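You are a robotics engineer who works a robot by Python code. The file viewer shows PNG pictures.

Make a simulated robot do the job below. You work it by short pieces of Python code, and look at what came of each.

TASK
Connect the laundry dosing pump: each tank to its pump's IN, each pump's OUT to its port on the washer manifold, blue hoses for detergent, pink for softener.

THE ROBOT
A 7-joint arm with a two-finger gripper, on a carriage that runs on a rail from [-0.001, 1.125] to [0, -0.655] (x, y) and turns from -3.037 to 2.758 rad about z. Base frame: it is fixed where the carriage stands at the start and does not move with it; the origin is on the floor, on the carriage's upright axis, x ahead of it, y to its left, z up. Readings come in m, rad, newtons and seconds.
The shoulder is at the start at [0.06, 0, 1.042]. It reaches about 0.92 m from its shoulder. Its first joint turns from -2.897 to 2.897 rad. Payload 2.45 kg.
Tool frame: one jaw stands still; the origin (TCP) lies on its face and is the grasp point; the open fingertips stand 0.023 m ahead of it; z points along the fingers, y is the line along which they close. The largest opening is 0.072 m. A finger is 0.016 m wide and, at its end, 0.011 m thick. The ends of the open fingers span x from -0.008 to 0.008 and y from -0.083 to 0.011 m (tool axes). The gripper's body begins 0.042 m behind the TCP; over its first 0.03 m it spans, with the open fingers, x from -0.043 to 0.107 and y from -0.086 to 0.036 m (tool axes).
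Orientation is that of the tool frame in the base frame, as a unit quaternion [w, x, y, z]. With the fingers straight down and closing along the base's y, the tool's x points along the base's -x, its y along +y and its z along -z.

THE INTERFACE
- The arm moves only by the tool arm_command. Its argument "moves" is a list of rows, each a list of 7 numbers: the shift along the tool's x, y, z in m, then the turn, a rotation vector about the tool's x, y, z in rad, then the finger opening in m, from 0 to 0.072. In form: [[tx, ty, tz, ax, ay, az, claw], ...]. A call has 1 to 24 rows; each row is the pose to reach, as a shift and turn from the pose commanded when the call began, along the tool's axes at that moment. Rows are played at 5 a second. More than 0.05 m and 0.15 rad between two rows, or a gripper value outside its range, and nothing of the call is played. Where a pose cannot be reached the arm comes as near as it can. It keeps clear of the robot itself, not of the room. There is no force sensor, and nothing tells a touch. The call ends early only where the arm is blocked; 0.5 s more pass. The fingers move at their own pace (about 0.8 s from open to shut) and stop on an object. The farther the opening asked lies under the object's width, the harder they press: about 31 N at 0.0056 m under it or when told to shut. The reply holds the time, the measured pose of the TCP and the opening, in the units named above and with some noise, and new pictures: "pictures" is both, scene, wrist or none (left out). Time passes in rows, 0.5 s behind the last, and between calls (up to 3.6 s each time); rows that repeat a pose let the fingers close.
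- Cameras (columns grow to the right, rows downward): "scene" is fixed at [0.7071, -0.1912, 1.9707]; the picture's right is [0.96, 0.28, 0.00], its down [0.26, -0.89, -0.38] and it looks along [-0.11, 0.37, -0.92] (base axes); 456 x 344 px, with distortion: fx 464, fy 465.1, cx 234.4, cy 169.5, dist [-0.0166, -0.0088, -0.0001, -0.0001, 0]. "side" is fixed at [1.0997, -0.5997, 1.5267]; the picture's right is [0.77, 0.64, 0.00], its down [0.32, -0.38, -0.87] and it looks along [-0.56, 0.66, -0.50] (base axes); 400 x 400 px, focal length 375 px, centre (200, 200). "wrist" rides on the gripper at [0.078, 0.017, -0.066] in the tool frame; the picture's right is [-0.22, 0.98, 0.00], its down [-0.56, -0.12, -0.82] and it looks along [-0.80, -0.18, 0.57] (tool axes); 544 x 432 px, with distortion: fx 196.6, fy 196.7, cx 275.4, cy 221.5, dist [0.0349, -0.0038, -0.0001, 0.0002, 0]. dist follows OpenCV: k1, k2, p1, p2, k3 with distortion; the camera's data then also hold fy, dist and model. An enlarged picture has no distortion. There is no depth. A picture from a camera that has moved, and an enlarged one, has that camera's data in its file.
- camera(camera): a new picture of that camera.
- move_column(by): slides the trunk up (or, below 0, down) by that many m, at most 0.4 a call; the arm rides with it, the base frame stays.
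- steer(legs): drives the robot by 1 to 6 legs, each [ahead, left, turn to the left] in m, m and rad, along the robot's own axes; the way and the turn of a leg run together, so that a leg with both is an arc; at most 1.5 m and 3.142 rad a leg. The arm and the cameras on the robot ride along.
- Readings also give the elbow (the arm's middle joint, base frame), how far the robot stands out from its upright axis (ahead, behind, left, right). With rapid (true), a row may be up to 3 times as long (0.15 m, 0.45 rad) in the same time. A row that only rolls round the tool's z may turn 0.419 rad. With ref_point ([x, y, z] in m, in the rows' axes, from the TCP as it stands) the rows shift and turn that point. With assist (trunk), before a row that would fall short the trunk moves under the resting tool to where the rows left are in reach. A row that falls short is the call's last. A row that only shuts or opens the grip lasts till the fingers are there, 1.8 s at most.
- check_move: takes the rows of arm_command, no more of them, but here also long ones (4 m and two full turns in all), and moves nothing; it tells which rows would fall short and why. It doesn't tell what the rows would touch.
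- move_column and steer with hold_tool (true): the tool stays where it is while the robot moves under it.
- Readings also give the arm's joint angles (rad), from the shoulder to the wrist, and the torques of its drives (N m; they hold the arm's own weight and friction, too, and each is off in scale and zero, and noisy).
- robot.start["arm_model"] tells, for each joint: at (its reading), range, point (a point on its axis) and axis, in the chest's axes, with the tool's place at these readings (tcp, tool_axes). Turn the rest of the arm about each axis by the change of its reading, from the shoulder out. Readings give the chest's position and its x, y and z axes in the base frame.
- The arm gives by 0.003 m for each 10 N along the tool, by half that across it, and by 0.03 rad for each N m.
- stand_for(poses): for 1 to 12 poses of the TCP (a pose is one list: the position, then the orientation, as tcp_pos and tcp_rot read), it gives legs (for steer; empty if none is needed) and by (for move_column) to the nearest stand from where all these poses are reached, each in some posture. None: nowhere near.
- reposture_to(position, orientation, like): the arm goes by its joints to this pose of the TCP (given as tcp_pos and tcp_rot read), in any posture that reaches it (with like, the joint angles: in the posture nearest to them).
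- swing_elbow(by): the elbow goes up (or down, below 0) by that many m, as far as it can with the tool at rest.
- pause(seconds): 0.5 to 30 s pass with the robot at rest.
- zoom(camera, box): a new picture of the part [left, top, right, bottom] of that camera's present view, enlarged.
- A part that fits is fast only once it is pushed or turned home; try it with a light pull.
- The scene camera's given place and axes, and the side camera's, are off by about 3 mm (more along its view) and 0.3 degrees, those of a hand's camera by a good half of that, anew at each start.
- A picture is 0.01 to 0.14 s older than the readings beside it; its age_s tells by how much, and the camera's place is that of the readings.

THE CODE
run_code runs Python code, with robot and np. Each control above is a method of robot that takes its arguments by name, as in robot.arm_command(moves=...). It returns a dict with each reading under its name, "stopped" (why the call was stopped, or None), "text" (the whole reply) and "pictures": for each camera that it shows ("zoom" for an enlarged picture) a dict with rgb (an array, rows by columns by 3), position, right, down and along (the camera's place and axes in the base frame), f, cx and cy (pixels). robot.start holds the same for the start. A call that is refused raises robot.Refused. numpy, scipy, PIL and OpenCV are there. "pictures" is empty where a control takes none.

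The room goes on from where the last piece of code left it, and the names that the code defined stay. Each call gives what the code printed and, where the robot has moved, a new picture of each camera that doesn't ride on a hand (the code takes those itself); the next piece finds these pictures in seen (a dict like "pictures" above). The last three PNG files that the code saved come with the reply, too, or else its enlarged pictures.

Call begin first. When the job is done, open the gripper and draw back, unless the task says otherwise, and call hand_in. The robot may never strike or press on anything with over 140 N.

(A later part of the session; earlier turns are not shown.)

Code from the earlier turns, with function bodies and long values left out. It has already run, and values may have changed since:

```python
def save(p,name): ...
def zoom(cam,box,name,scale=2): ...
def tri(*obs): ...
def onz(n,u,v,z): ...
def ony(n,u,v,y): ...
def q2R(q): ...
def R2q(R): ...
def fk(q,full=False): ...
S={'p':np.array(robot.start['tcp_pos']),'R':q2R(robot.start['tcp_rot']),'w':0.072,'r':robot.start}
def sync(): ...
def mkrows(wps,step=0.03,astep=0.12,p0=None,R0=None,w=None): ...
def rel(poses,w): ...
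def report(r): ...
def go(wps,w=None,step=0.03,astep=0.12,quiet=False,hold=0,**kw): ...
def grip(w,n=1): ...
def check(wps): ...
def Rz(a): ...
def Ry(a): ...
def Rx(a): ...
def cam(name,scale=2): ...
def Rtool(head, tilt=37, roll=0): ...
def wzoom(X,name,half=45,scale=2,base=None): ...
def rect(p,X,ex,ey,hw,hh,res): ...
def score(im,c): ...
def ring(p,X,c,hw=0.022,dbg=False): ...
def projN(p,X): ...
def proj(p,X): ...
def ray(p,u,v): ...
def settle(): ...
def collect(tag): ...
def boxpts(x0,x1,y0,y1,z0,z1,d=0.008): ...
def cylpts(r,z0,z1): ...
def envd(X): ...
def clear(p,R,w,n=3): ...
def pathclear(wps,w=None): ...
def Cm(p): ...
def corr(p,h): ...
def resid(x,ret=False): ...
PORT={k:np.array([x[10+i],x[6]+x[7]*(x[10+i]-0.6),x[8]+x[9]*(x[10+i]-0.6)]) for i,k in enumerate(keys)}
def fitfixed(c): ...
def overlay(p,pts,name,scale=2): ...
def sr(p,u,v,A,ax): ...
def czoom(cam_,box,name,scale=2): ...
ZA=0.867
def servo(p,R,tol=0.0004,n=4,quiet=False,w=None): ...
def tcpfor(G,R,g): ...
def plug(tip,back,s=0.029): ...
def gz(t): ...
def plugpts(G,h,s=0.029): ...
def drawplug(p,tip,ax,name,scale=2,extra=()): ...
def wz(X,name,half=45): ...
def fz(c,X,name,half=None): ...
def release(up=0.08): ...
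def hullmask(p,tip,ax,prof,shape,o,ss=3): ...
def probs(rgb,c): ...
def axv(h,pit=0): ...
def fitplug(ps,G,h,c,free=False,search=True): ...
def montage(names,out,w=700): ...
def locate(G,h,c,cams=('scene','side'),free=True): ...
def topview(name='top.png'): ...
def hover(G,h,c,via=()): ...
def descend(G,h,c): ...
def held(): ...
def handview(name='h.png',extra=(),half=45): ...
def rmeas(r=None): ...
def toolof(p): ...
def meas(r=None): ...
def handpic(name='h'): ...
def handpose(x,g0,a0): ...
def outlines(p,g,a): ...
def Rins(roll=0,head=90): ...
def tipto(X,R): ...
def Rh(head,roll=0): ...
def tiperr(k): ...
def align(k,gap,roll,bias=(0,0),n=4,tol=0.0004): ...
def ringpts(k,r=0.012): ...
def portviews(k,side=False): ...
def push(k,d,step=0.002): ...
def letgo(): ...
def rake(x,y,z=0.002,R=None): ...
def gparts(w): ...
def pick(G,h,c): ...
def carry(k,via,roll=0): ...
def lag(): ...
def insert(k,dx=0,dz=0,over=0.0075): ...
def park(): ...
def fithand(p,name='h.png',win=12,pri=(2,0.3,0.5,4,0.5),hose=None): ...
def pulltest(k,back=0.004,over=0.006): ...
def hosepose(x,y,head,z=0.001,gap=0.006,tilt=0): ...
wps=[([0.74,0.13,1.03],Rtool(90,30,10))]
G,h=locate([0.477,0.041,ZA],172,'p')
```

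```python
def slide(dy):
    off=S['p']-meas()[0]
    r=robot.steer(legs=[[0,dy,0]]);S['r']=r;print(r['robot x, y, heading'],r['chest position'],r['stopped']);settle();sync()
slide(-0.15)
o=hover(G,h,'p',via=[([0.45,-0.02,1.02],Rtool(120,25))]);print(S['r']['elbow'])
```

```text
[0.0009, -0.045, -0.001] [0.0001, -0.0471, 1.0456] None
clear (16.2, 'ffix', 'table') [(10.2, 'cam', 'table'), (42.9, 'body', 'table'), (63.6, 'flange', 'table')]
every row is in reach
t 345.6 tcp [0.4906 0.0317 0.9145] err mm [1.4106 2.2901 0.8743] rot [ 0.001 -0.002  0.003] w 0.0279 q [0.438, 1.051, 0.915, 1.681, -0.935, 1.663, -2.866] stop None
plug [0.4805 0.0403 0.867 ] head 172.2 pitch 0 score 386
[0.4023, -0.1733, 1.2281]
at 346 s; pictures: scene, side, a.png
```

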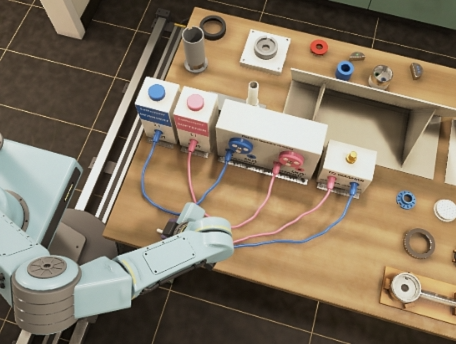

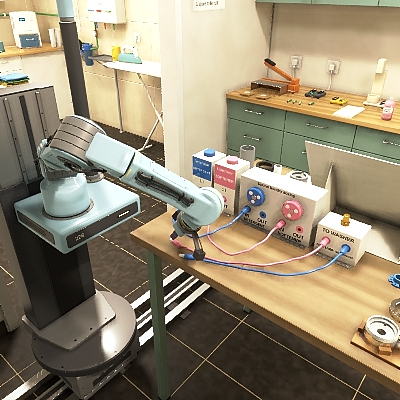

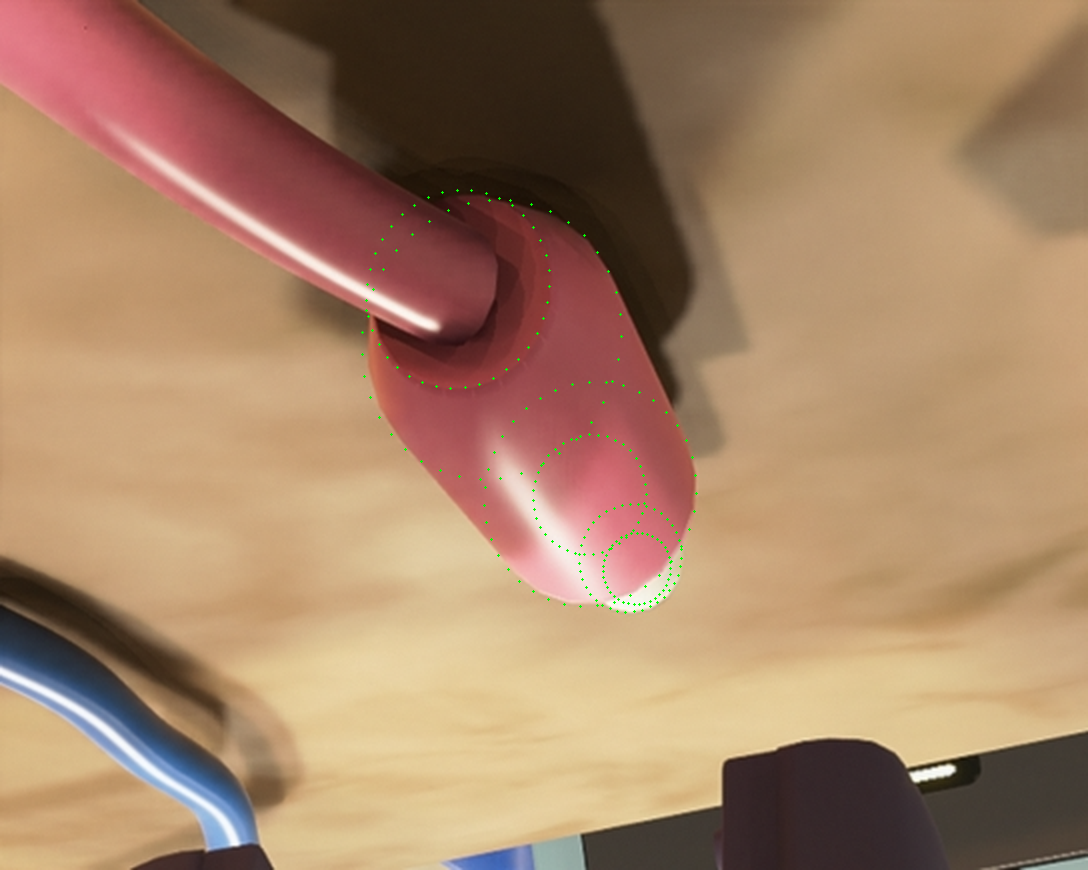

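```python
G=np.array([0.4772,0.0412,0.8660]);S['hose']=-140
if pick(G,h,'p'):
    via=[([0.47,0.07,1.0],155,0),([0.56,0.11,1.04],130,0),([0.66,0.14,1.04],108,0)]
    wps=[(tipto(X,Rh(hh,rr)),Rh(hh,rr)) for X,hh,rr in via];print(pathclear(wps,0.014));r=check(wps)
    if 'every row' in r['text']:go(wps,step=0.012,astep=0.07)
    czoom('side',[150,130,370,340],'b');
```

```text
t 348.8 tcp [0.4891 0.0301 0.8835] err mm [0.4746 0.996  1.4724] rot [-0.001 -0.001 -0.001] w 0.0279 q [0.431, 1.101, 0.887, 1.686, -0.942, 1.599, -2.834] stop None
at [-0.8925 -0.421   0.4556]
width 0.0135 None
in hand [ 0.0009 -0.007   0.0216] 38.90331146453842
t 351.4 tcp [0.4865 0.0312 0.9269] err mm [-2.1254  2.096  -0.1276] rot [-0.002 -0.004  0.001] w 0.0135 q [0.456, 1.028, 0.937, 1.691, -0.932, 1.686, -2.866] stop None
hand fit (up,fwd,lat mm; pitch,yaw deg) [ 0.85 -0.39 -0.08  0.48  0.16] n 87 med 0.49 g [ 0.0007 -0.0071  0.0207] tilt 38.4 tip [-0.0221 -0.007   0.0388]
(57.4, 'ffix', 'table')
every row is in reach
t 357.2 tcp [0.667  0.099  1.0594] err mm [0.9827 0.5291 2.7429] rot [-0.001  0.003  0.004] w 0.0135 q [0.316, 0.983, 0.866, 1.115, -0.466, 1.538, -2.054] stop None
at 357 s; pictures: scene, side, a.png, b.png
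```

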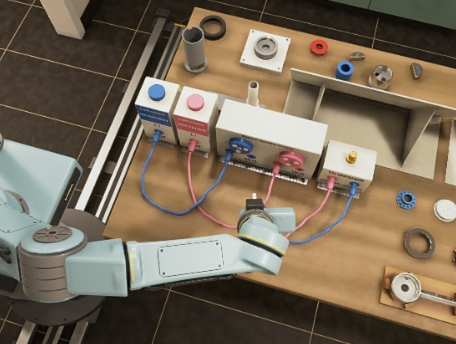

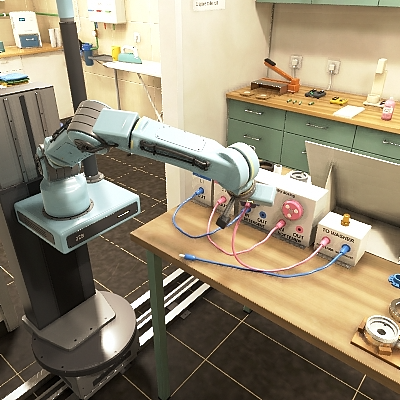

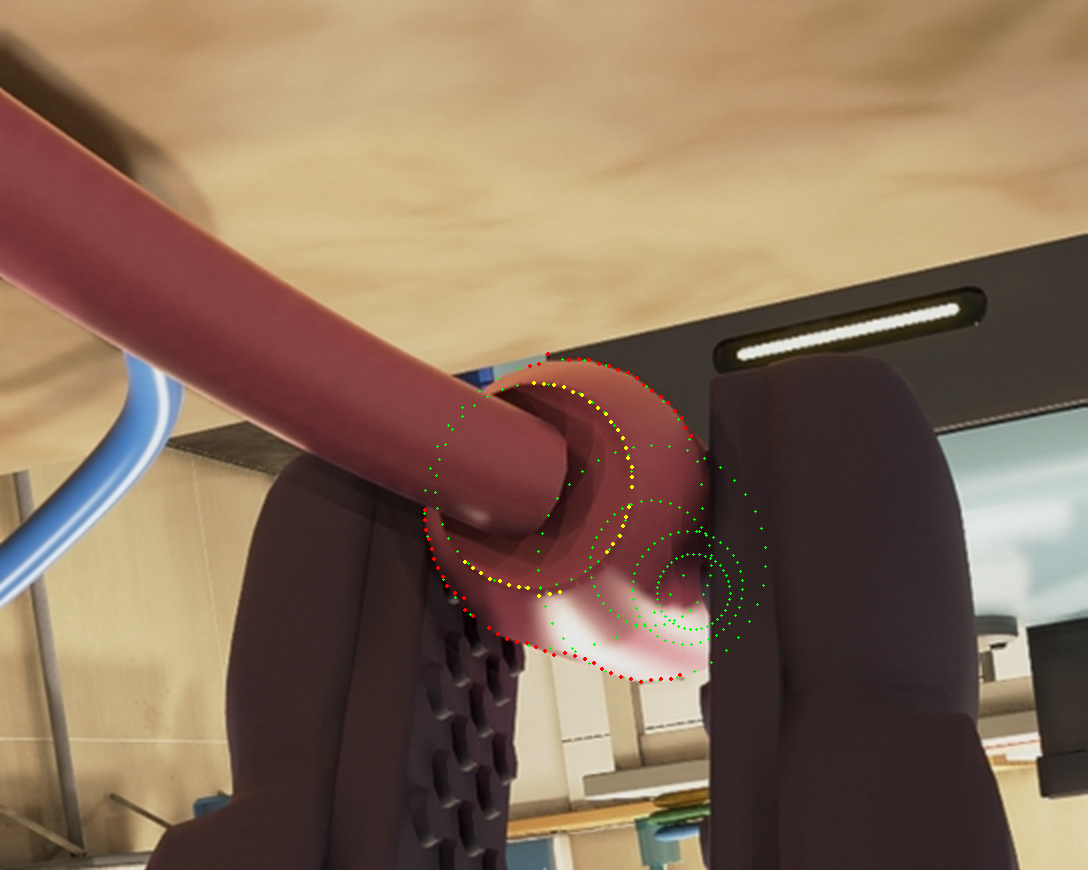

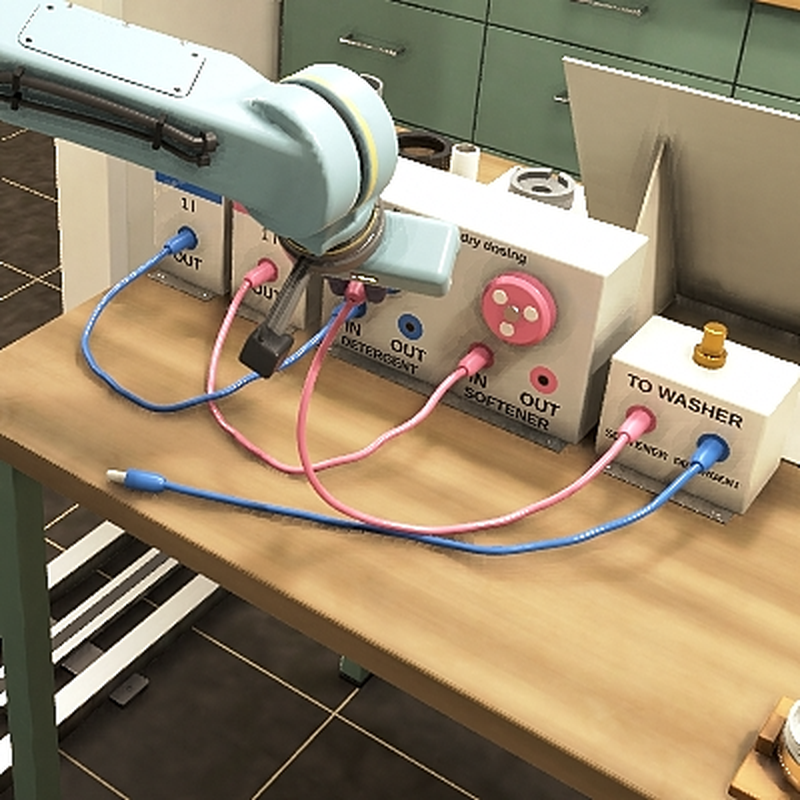

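```python
S['hose']=-110
carry('SO',[([0.705,0.15,1.0],97,0),([0.735,0.19,0.95],90,0),([0.743,0.235,0.92],90,0)],roll=0)
czoom('side',[150,130,370,340],'b');
```

```text
clear (33.2, 'ffix', 'rp') [(3.0, 'motor', 'rp'), (4.6, 'ffix', 'pump'), (4.6, 'fmov', 'pump'), (5.5, 'ffix', 'rp'), (16.0, 'fmov', 'rp')]
every row is in reach
t 361.4 tcp [0.7395 0.222  0.9247] err mm [ 1.3057  3.1496 -0.9518] rot [-0.003  0.002  0.001] w 0.0135 q [0.024, 1.251, 0.738, 0.85, -0.365, 1.155, -1.662] stop None
hand fit (up,fwd,lat mm; pitch,yaw deg) [ 0.16 -0.37  0.12 -0.27  0.15] n 83 med 0.55 g [ 0.0008 -0.007   0.0204] tilt 38.7 tip [-0.0218 -0.0068  0.0385]
tip-port mm [-0.27 -4.29  0.13] axis [-0.004  1.     0.001] q [0.002, 1.26, 0.74, 0.831, -0.361, 1.155, -1.651]
at 364 s; pictures: scene, side, a.png, c.png, b.png
```

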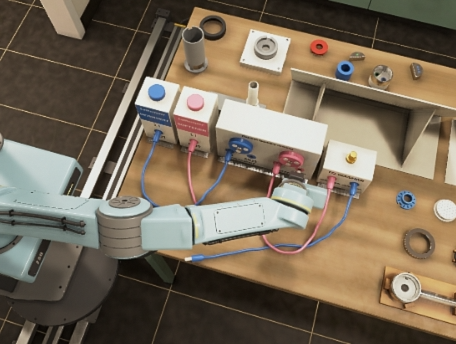

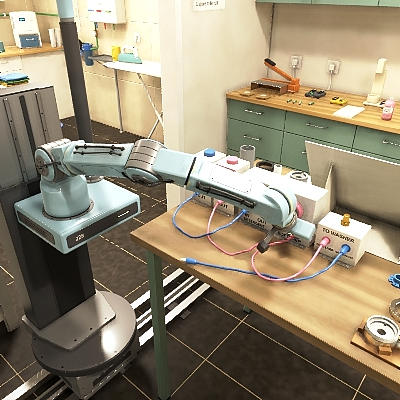

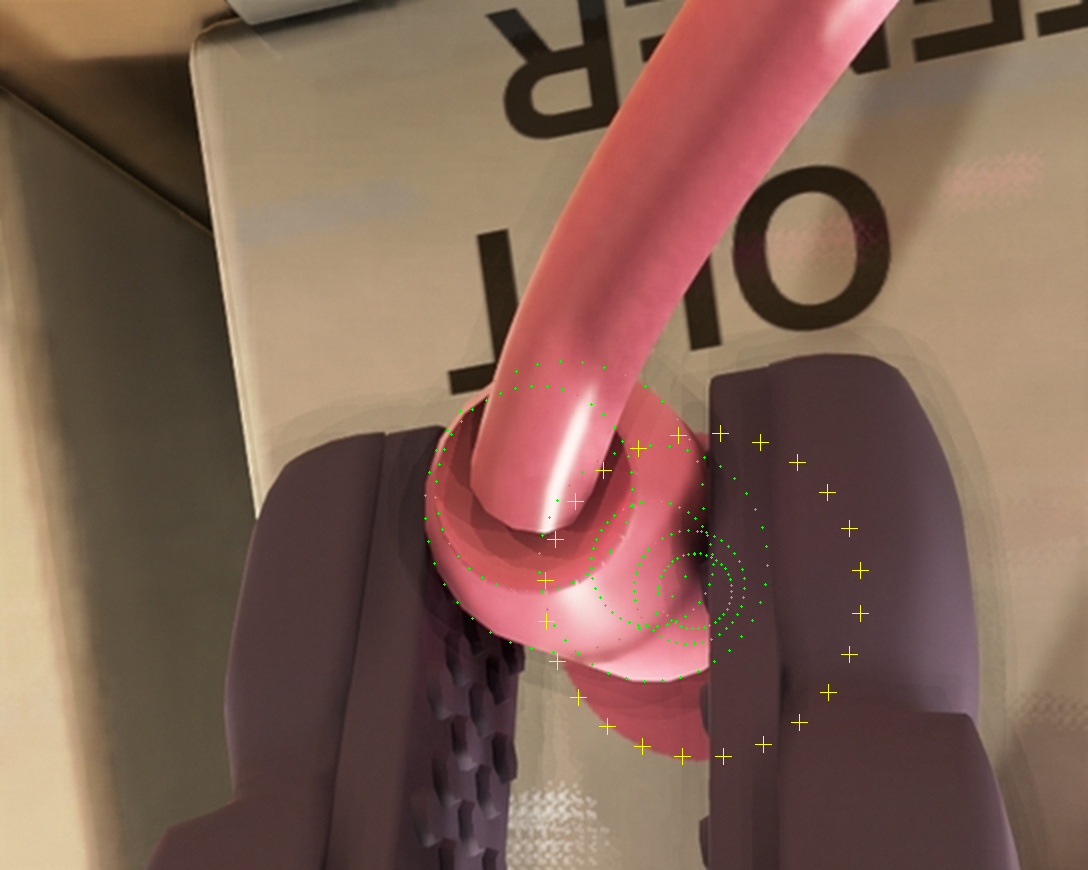

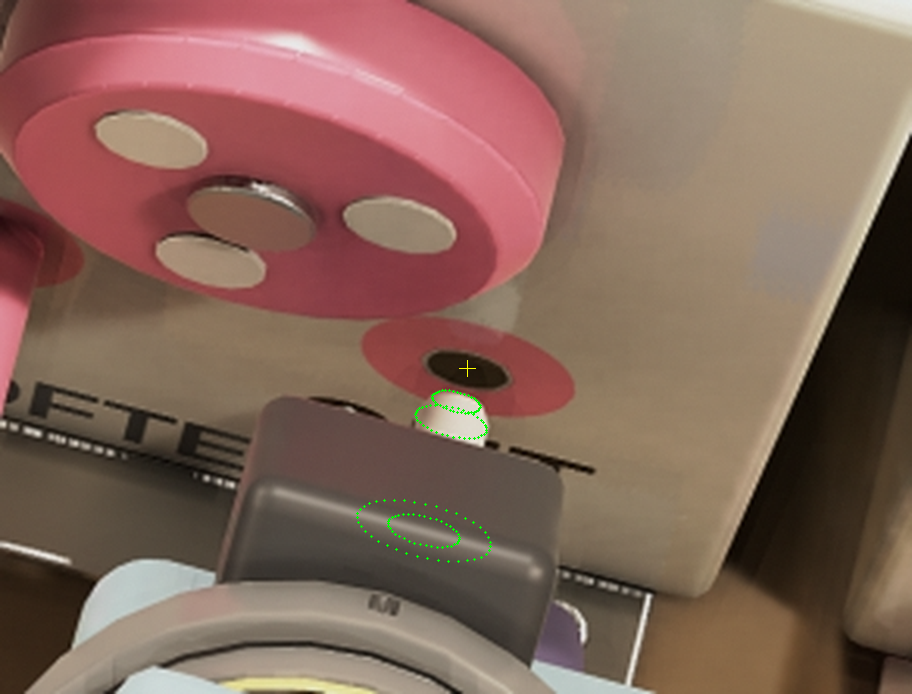

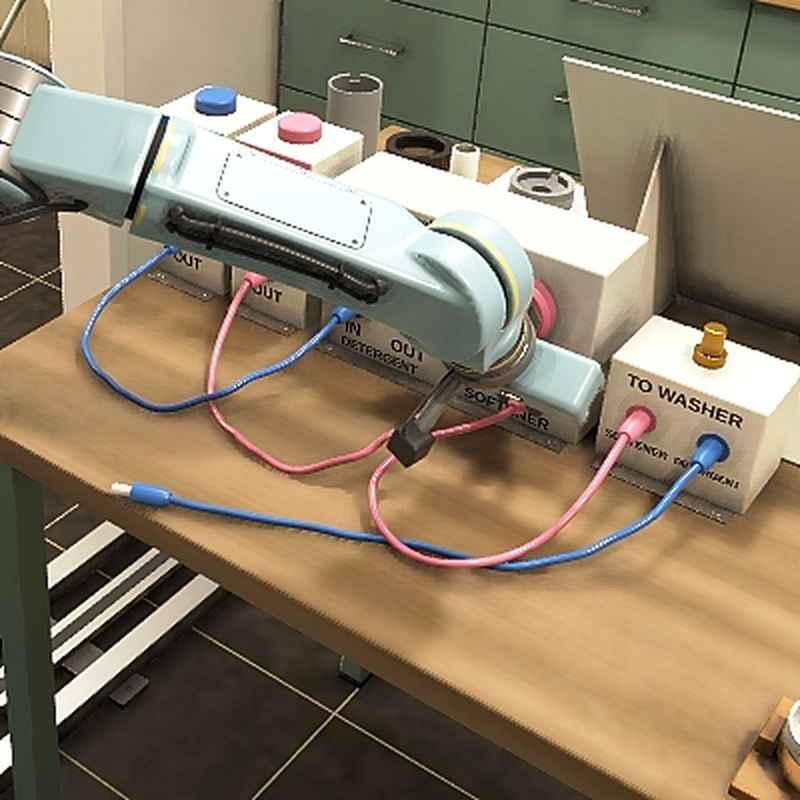

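```python
if insert('SO',dx=0,dz=0.1,over=0.009):
    pulltest('SO',back=0.0045,over=0.007);p=fz('scene',PORT['SO'],'b',22)
```

```text
push 0.0053 tip-port [-2.   0.2  2. ] lag [ 1.1 -1.6 -0.9] ax [-0.003  1.     0.   ] tq [1.77, -29.51, 5.73, -6.14, 0.56, -0.25, -0.04] w 0.0135
push 0.004 tip-port [-0.2  3.1  0.5] lag [-0.6 -0.6  0.4] ax [ 0.     1.    -0.002] tq [-0.09, -30.19, 6.68, -5.35, 1.03, 0.04, -0.12] w 0.0135
push 0.004 tip-port [-0.3  5.5  0.9] lag [-0.5  1.1 -0. ] ax [ 0.001  1.    -0.004] tq [-1.65, -29.65, 7.41, -5.09, 1.16, 0.01, -0.14] w 0.0135
push 0.004 tip-port [-0.9  9.6  0.6] lag [0.3 0.9 0.3] ax [ 0.003  1.    -0.004] tq [-2.05, -30.58, 7.77, -4.98, 1.39, 0.21, -0.15] w 0.0135
push 0.004 tip-port [-0.7 11.4  1.3] lag [ 0.1  3.1 -0.4] ax [ 0.004  1.    -0.004] tq [-3.88, -30.0, 8.49, -5.07, 1.58, 0.04, -0.15] w 0.0135
push 0.003 tip-port [-0.2 15.3  0. ] lag [-0.6  2.1  0.7] ax [ 0.     1.    -0.009] tq [-4.43, -31.5, 9.19, -6.6, 2.0, -0.52, -0.07] w 0.0135
push 0.005 tip-port [ 0.  15.4  0.9] lag [-0.8  7.  -0.2] ax [ 0.002  1.    -0.01 ] tq [-7.66, -32.24, 10.67, -6.41, 2.48, -0.81, -0.08] w 0.0135
push -0.0135 tip-port [-0.3 14.8  1. ] lag [-0.4 -5.7  0.3] ax [0.002 1.    0.005] tq [5.73, -29.28, 3.99, -5.86, -0.06, 0.79, -0.16] w 0.0135
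push 0.0115 tip-port [-0.2 15.3 -0.1] lag [-0.6  5.2  0.8] ax [ 0.003  1.    -0.008] tq [-6.78, -32.23, 10.15, -5.49, 2.37, -0.58, -0.06] w 0.0135
push -0.0065 tip-port [-0.7 16.4  0.7] lag [-0.1 -2.4  0.3] ax [-0.     1.    -0.002] tq [0.73, -30.85, 6.97, -6.57, 1.09, -0.05, -0.13] w 0.0135
at 374 s; pictures: scene, side, pull.png, b.png
```

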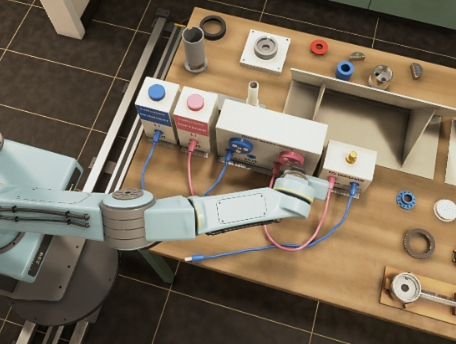

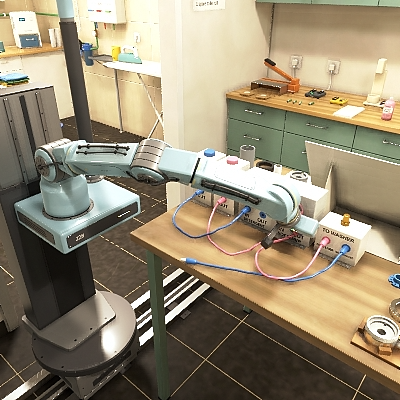

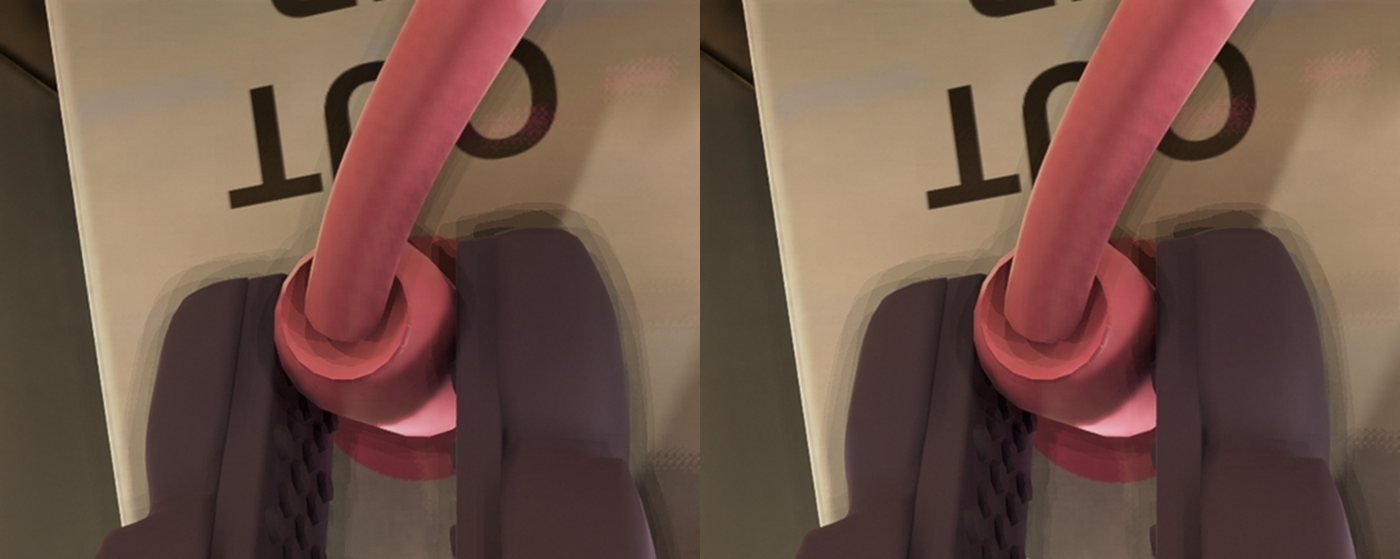

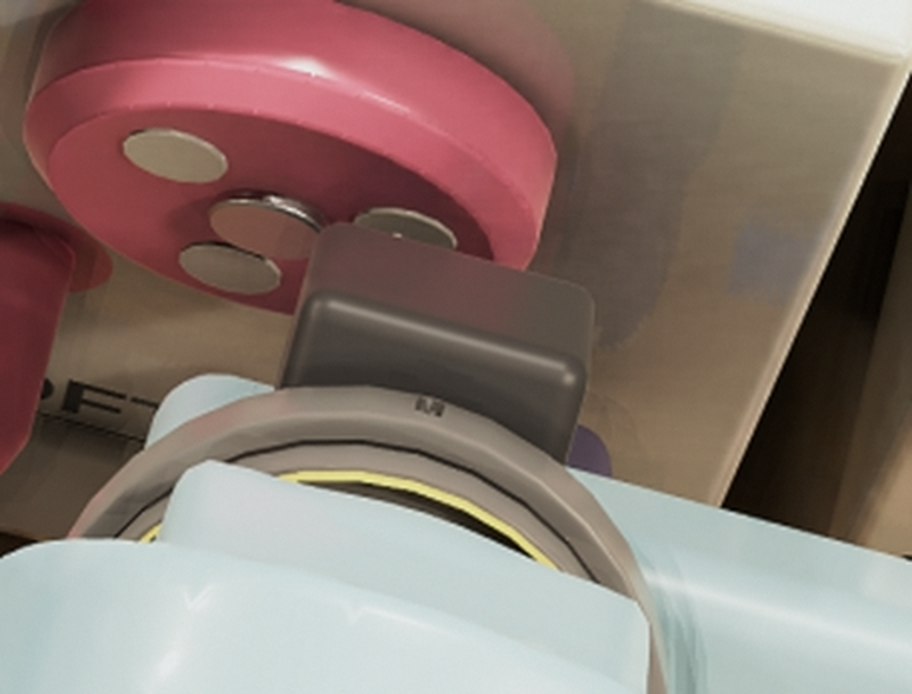

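```python
letgo()
wps=[([0.62,0.08,1.05],Rtool(90,15)),([0.38,-0.12,1.1],Rtool(90,0))];print(pathclear(wps));go(wps,step=0.04)
topview()
G,h=locate([0.565,0.005,ZA],203,'b')
```

```text
width 0.0258 None
t 376.9 tcp [0.7323 0.2039 0.9991] err mm [-1.1245 -0.6327 -0.8337] rot [-0.001  0.001  0.001] w 0.0258 q [0.063, 1.126, 0.745, 0.895, -0.354, 1.241, -1.656] stop None
(48.6, 'ffix', 'rp')
t 379.9 tcp [ 0.3813 -0.1221  1.0987] err mm [ 1.3 -2.1 -1.3] rot [-0.     0.     0.003] w 0.0258 q [0.826, 0.038, 0.614, 2.203, -0.312, 1.063, -2.056] stop None
plug [0.5629 0.0067 0.8666] head 203.0 pitch -0.4 score 499
at 380 s; pictures: scene, side, top.png, loc.png
```

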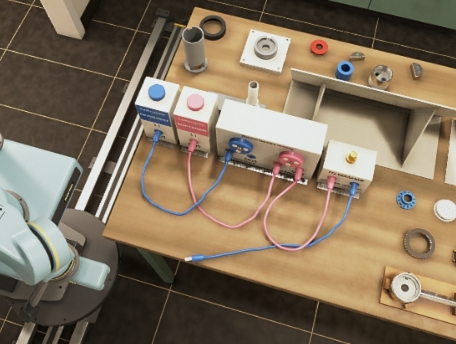

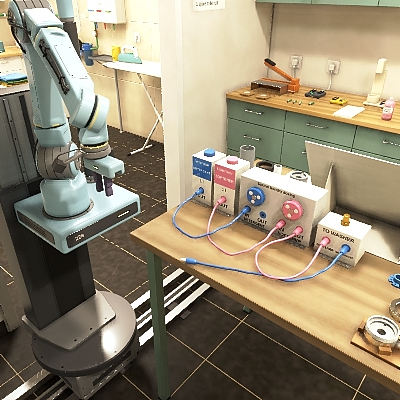

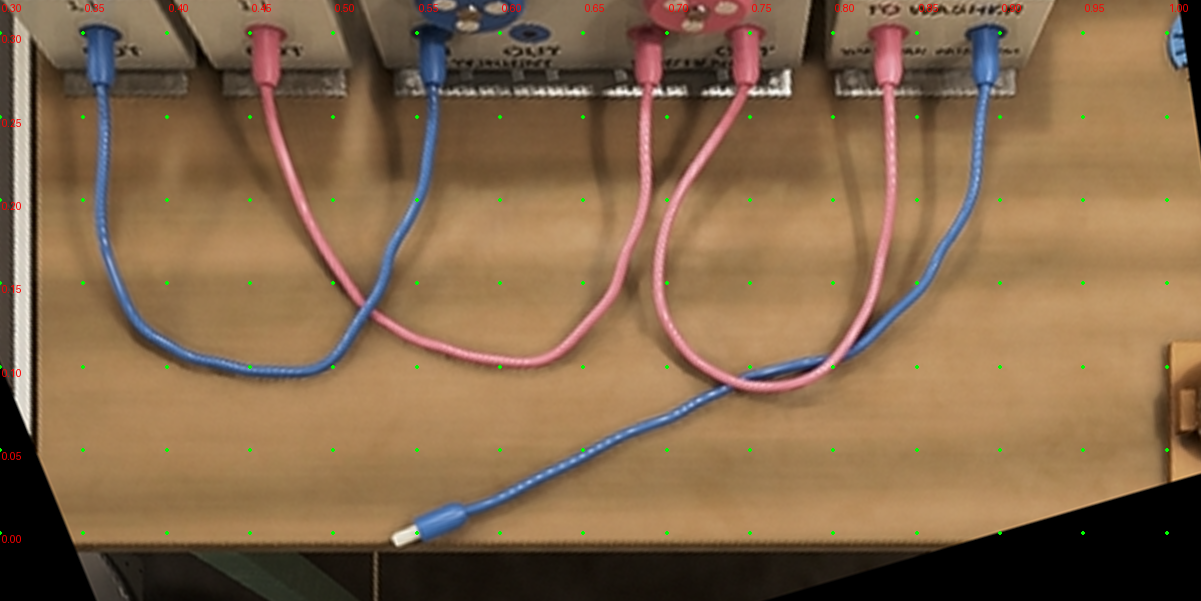

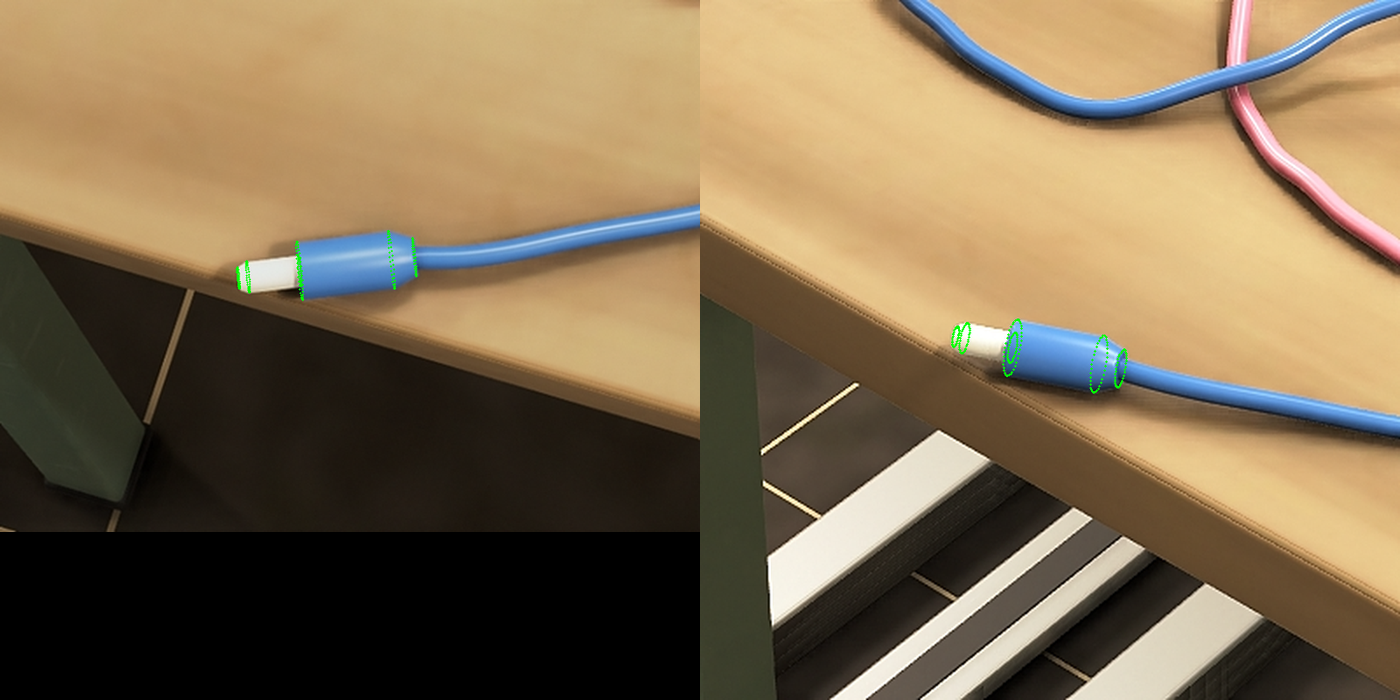

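```python
R=Rtool(h-180,0);T=tcpfor(G,R,[0,-0.0105,0.0175])
wps=[([0.5,-0.04,1.03],Rtool(50,0)),(T+[0,0,0.08],R),(T+[0,0,0.025],R)]
print(pathclear(wps,0.028),clear(T,R,0.028));check(wps+[(T,R)])
go(wps,w=0.028);settle()
p=wz(G,'a',60);drawplug(p,*plugpts(G,h),'a.png')
```

```text
(26.6, 'ffix', 'table') [(1.6, 'ffix', 'table'), (1.6, 'fmov', 'table'), (66.6, 'body', 'table')]
every row is in reach
t 382.7 tcp [0.5569 0.0165 0.9082] err mm [-1.8702  0.0832 -0.8698] rot [0.002 0.002 0.006] w 0.028 q [0.101, 0.71, 0.321, 1.854, -0.541, 0.74, -0.168] stop None
at 383 s; pictures: scene, side, a.png
```

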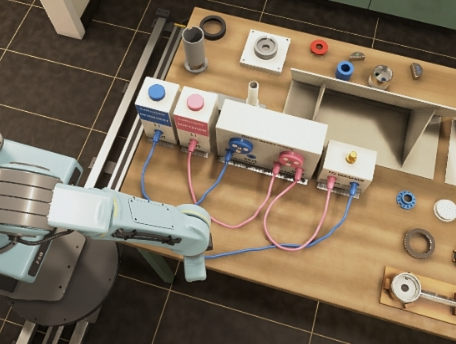

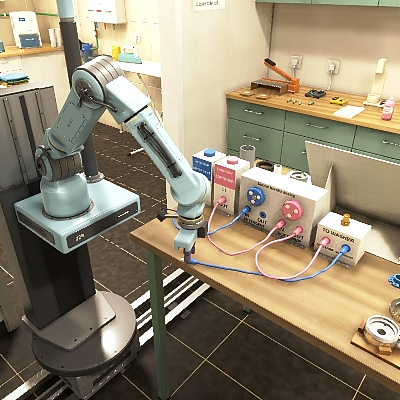

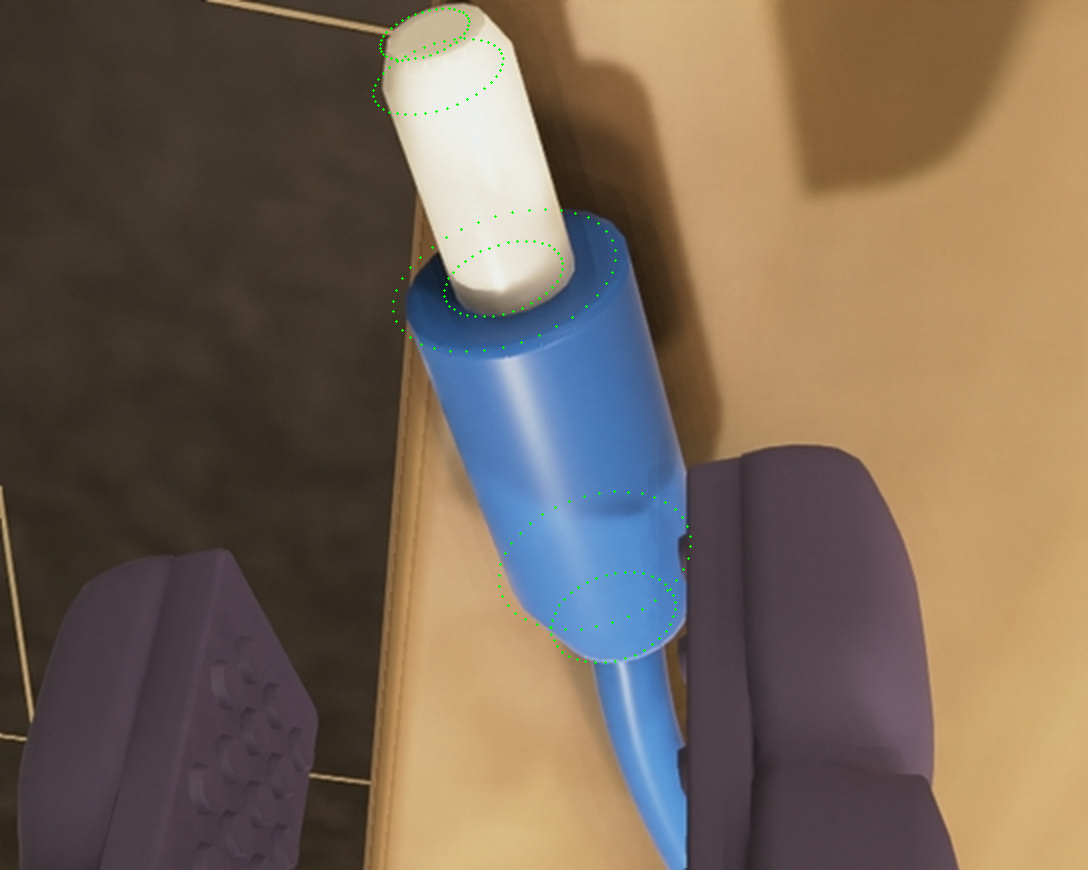

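```python
go([(T+[0.0005,0.0005,0.001],R)],step=0.008,hold=1)
w=grip(0.0)
if 0.012<w<0.016:
    g=np.array([0,-0.007,0.0185]);G2=np.array([0.555,0.05,0.8666]);R2=Rtool(-38,0)
    wps=[(tcpfor(G+[0,0,0.012],R,g),R),(tcpfor(G2+[0,0,0.012],R2,g),R2),(tcpfor(G2+[0,0,0.0005],R2,g),R2)]
    print(pathclear(wps[:2],0.014))
    go(wps,step=0.008,astep=0.08)
    release(0.09)
    go([([0.48,-0.03,1.05],Rtool(30,0)),([0.38,-0.12,1.1],Rtool(90,0))],step=0.04)
topview()
G,h=locate([0.555,0.05,ZA],150,'b')
```

```text
t 384.4 tcp [0.5606 0.0185 0.8838] err mm [ 1.3298  1.5832 -1.2698] rot [0.002 0.002 0.006] w 0.028 q [0.082, 0.754, 0.3, 1.848, -0.545, 0.689, -0.134] stop None
width 0.0135 None
(14.6, 'ffix', 'table')
t 389.2 tcp [0.5583 0.0558 0.8861] err mm [-1.0096  0.2839  0.5   ] rot [ 0.002 -0.001  0.001] w 0.0135 q [-0.187, 0.738, 0.028, 1.827, -0.204, 0.667, 0.724] stop None
width 0.0278 None
t 391.9 tcp [0.5612 0.0584 0.9762] err mm [0.0434 0.5199 0.6   ] rot [ 0.002 -0.001  0.001] w 0.0278 q [-0.176, 0.59, 0.047, 1.775, -0.274, 0.904, 0.663] stop None
t 396.2 tcp [ 0.3815 -0.1188  1.101 ] err mm [1.5 1.2 1. ] rot [0.003 0.003 0.003] w 0.0278 q [0.606, 0.031, 0.394, 2.203, -0.3, 1.07, -2.063] stop None
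plug [0.5542 0.0503 0.8662] head 142.1 pitch 1.3 score 439
at 396 s; pictures: scene, side, top.png, loc.png
```

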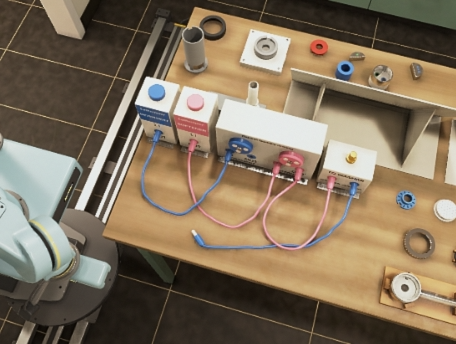

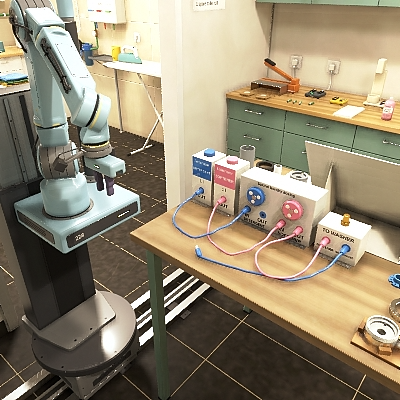

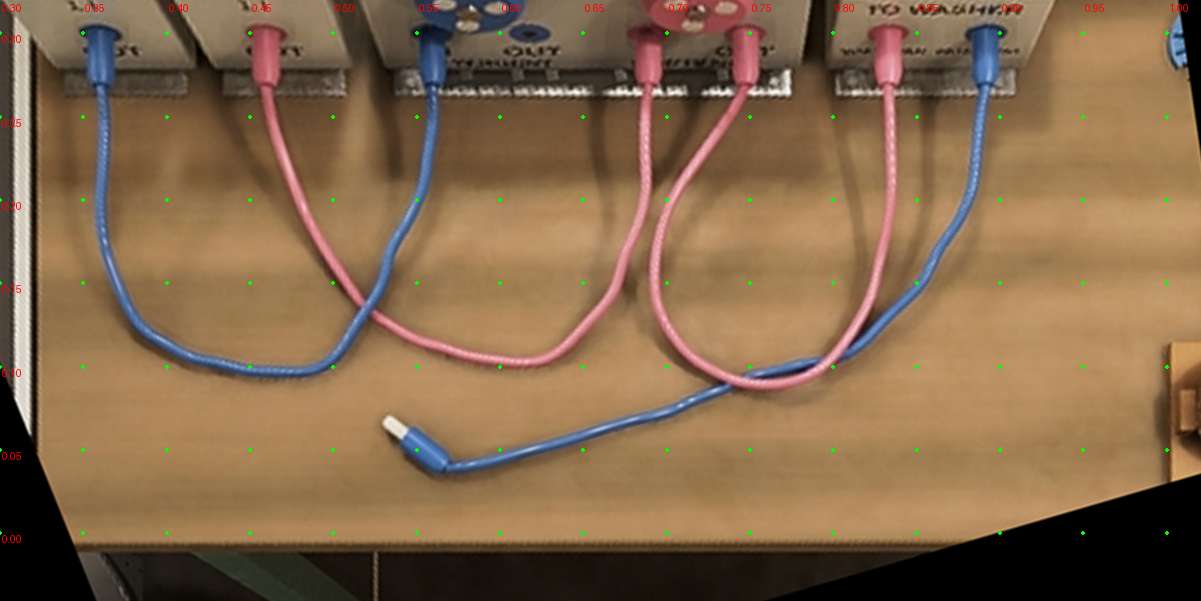

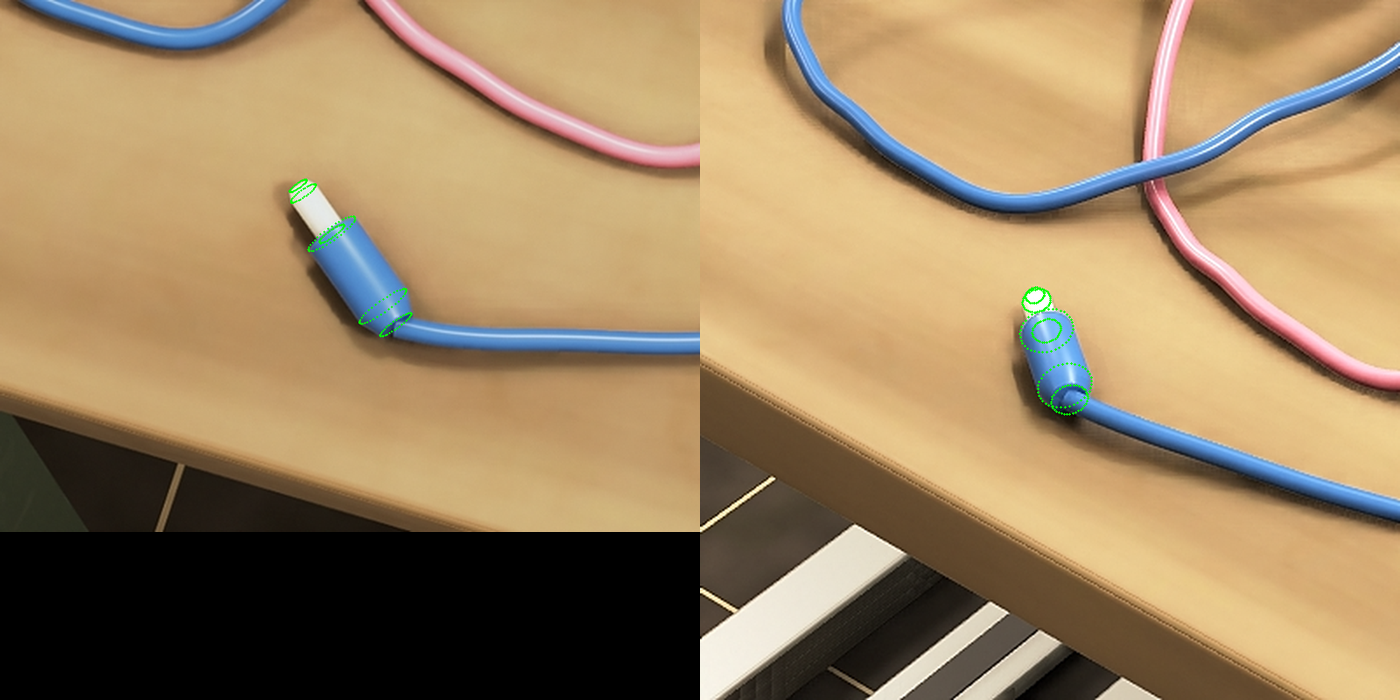

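```python
o=hover(G,h,'b',via=[([0.5,-0.02,1.02],Rtool(115,25))]);print(S['r']['elbow'])
```

```text
clear (15.7, 'ffix', 'table') [(26.6, 'cam', 'table'), (42.4, 'body', 'table'), (63.2, 'flange', 'table')]
every row is in reach
t 399.2 tcp [0.5594 0.0342 0.9142] err mm [0.5638 0.2487 1.1054] rot [-0.001  0.001 -0.001] w 0.0278 q [0.349, 1.005, 0.639, 1.494, -0.478, 1.489, -2.716] stop None
plug [0.5569 0.0483 0.867 ] head 142.2 pitch 0 score 401
[0.4087, -0.1503, 1.2369]
at 400 s; pictures: scene, side, a.png
```

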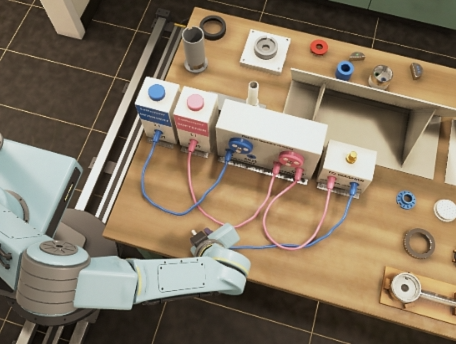

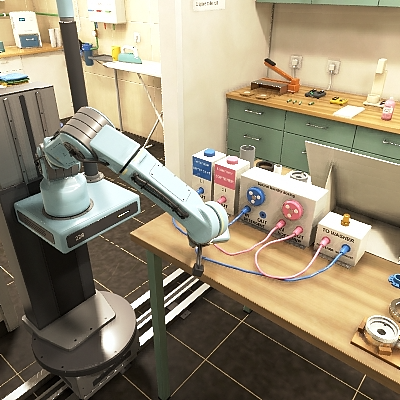

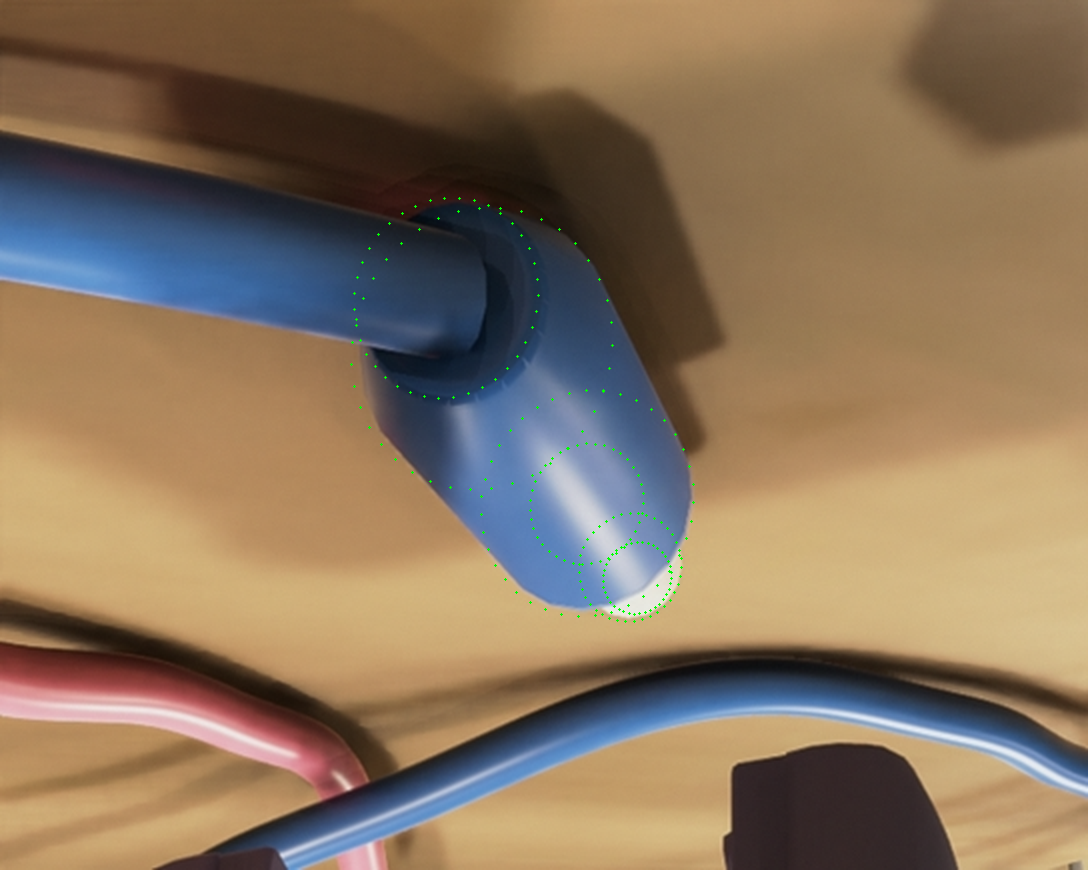

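```python
G=np.array([0.5542,0.0503,0.8660]);S['hose']=-155
if descend(G+axv(h)*0.0008,h,'b'):
    S['g']=S['g']-S['a']*0.0008
    go([(S['p']+[0,0,0.045],S['R'])],step=0.012);settle()
    p=handpic('a0');S['g'],S['a']=fithand(p,name='a0.png',win=16)
    S['hose']=-135
    carry('DO',[([0.565,0.12,0.945],120,0),([0.61,0.19,0.945],95,0),([0.62,0.235,0.922],90,0)],roll=0)
    czoom('side',[150,130,370,340],'b');
```

```text
t 402.0 tcp [0.5618 0.0339 0.8833] err mm [1.4776 0.1716 0.7151] rot [-0.001  0.001  0.002] w 0.0278 q [0.34, 1.059, 0.627, 1.484, -0.487, 1.443, -2.712] stop None
at [ 0.6273 -0.5473  0.5279]
width 0.0138 None
in hand [-0.0004 -0.007   0.0228] 39.11953366336415
t 405.2 tcp [0.5615 0.0355 0.9272] err mm [ 1.1776  1.7716 -0.3849] rot [-0.003  0.001  0.003] w 0.0138 q [0.353, 0.988, 0.651, 1.484, -0.492, 1.527, -2.726] stop None
hand fit (up,fwd,lat mm; pitch,yaw deg) [ 1.02 -0.73 -0.07  0.17 -0.45] n 93 med 0.53 g [-0.0011 -0.0071  0.0221] tilt 39.0 tip [-0.0236 -0.0073  0.0403]
clear (34.9, 'ffix', 'rb') [(6.1, 'motor', 'rb'), (6.8, 'fmov', 'pump'), (7.0, 'ffix', 'pump'), (7.2, 'ffix', 'rb'), (17.3, 'fmov', 'rb')]
every row is in reach
t 410.3 tcp [0.6127 0.2175 0.9263] err mm [-1.3758  1.1603  0.6657] rot [ 0.    -0.     0.001] w 0.0138 q [0.082, 0.935, 0.574, 1.564, 0.204, 0.679, -1.815] stop None
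hand fit (up,fwd,lat mm; pitch,yaw deg) [ 0.06 -0.46  0.1  -0.38  0.09] n 90 med 0.54 g [-0.0007 -0.007   0.0217] tilt 39.3 tip [-0.0232 -0.0072  0.0401]
tip-port mm [-0.03 -4.53 -0.21] axis [-0.002  1.     0.003] q [0.058, 0.949, 0.576, 1.538, 0.206, 0.677, -1.798]
at 412 s; pictures: scene, side, a.png, c.png, b.png
```

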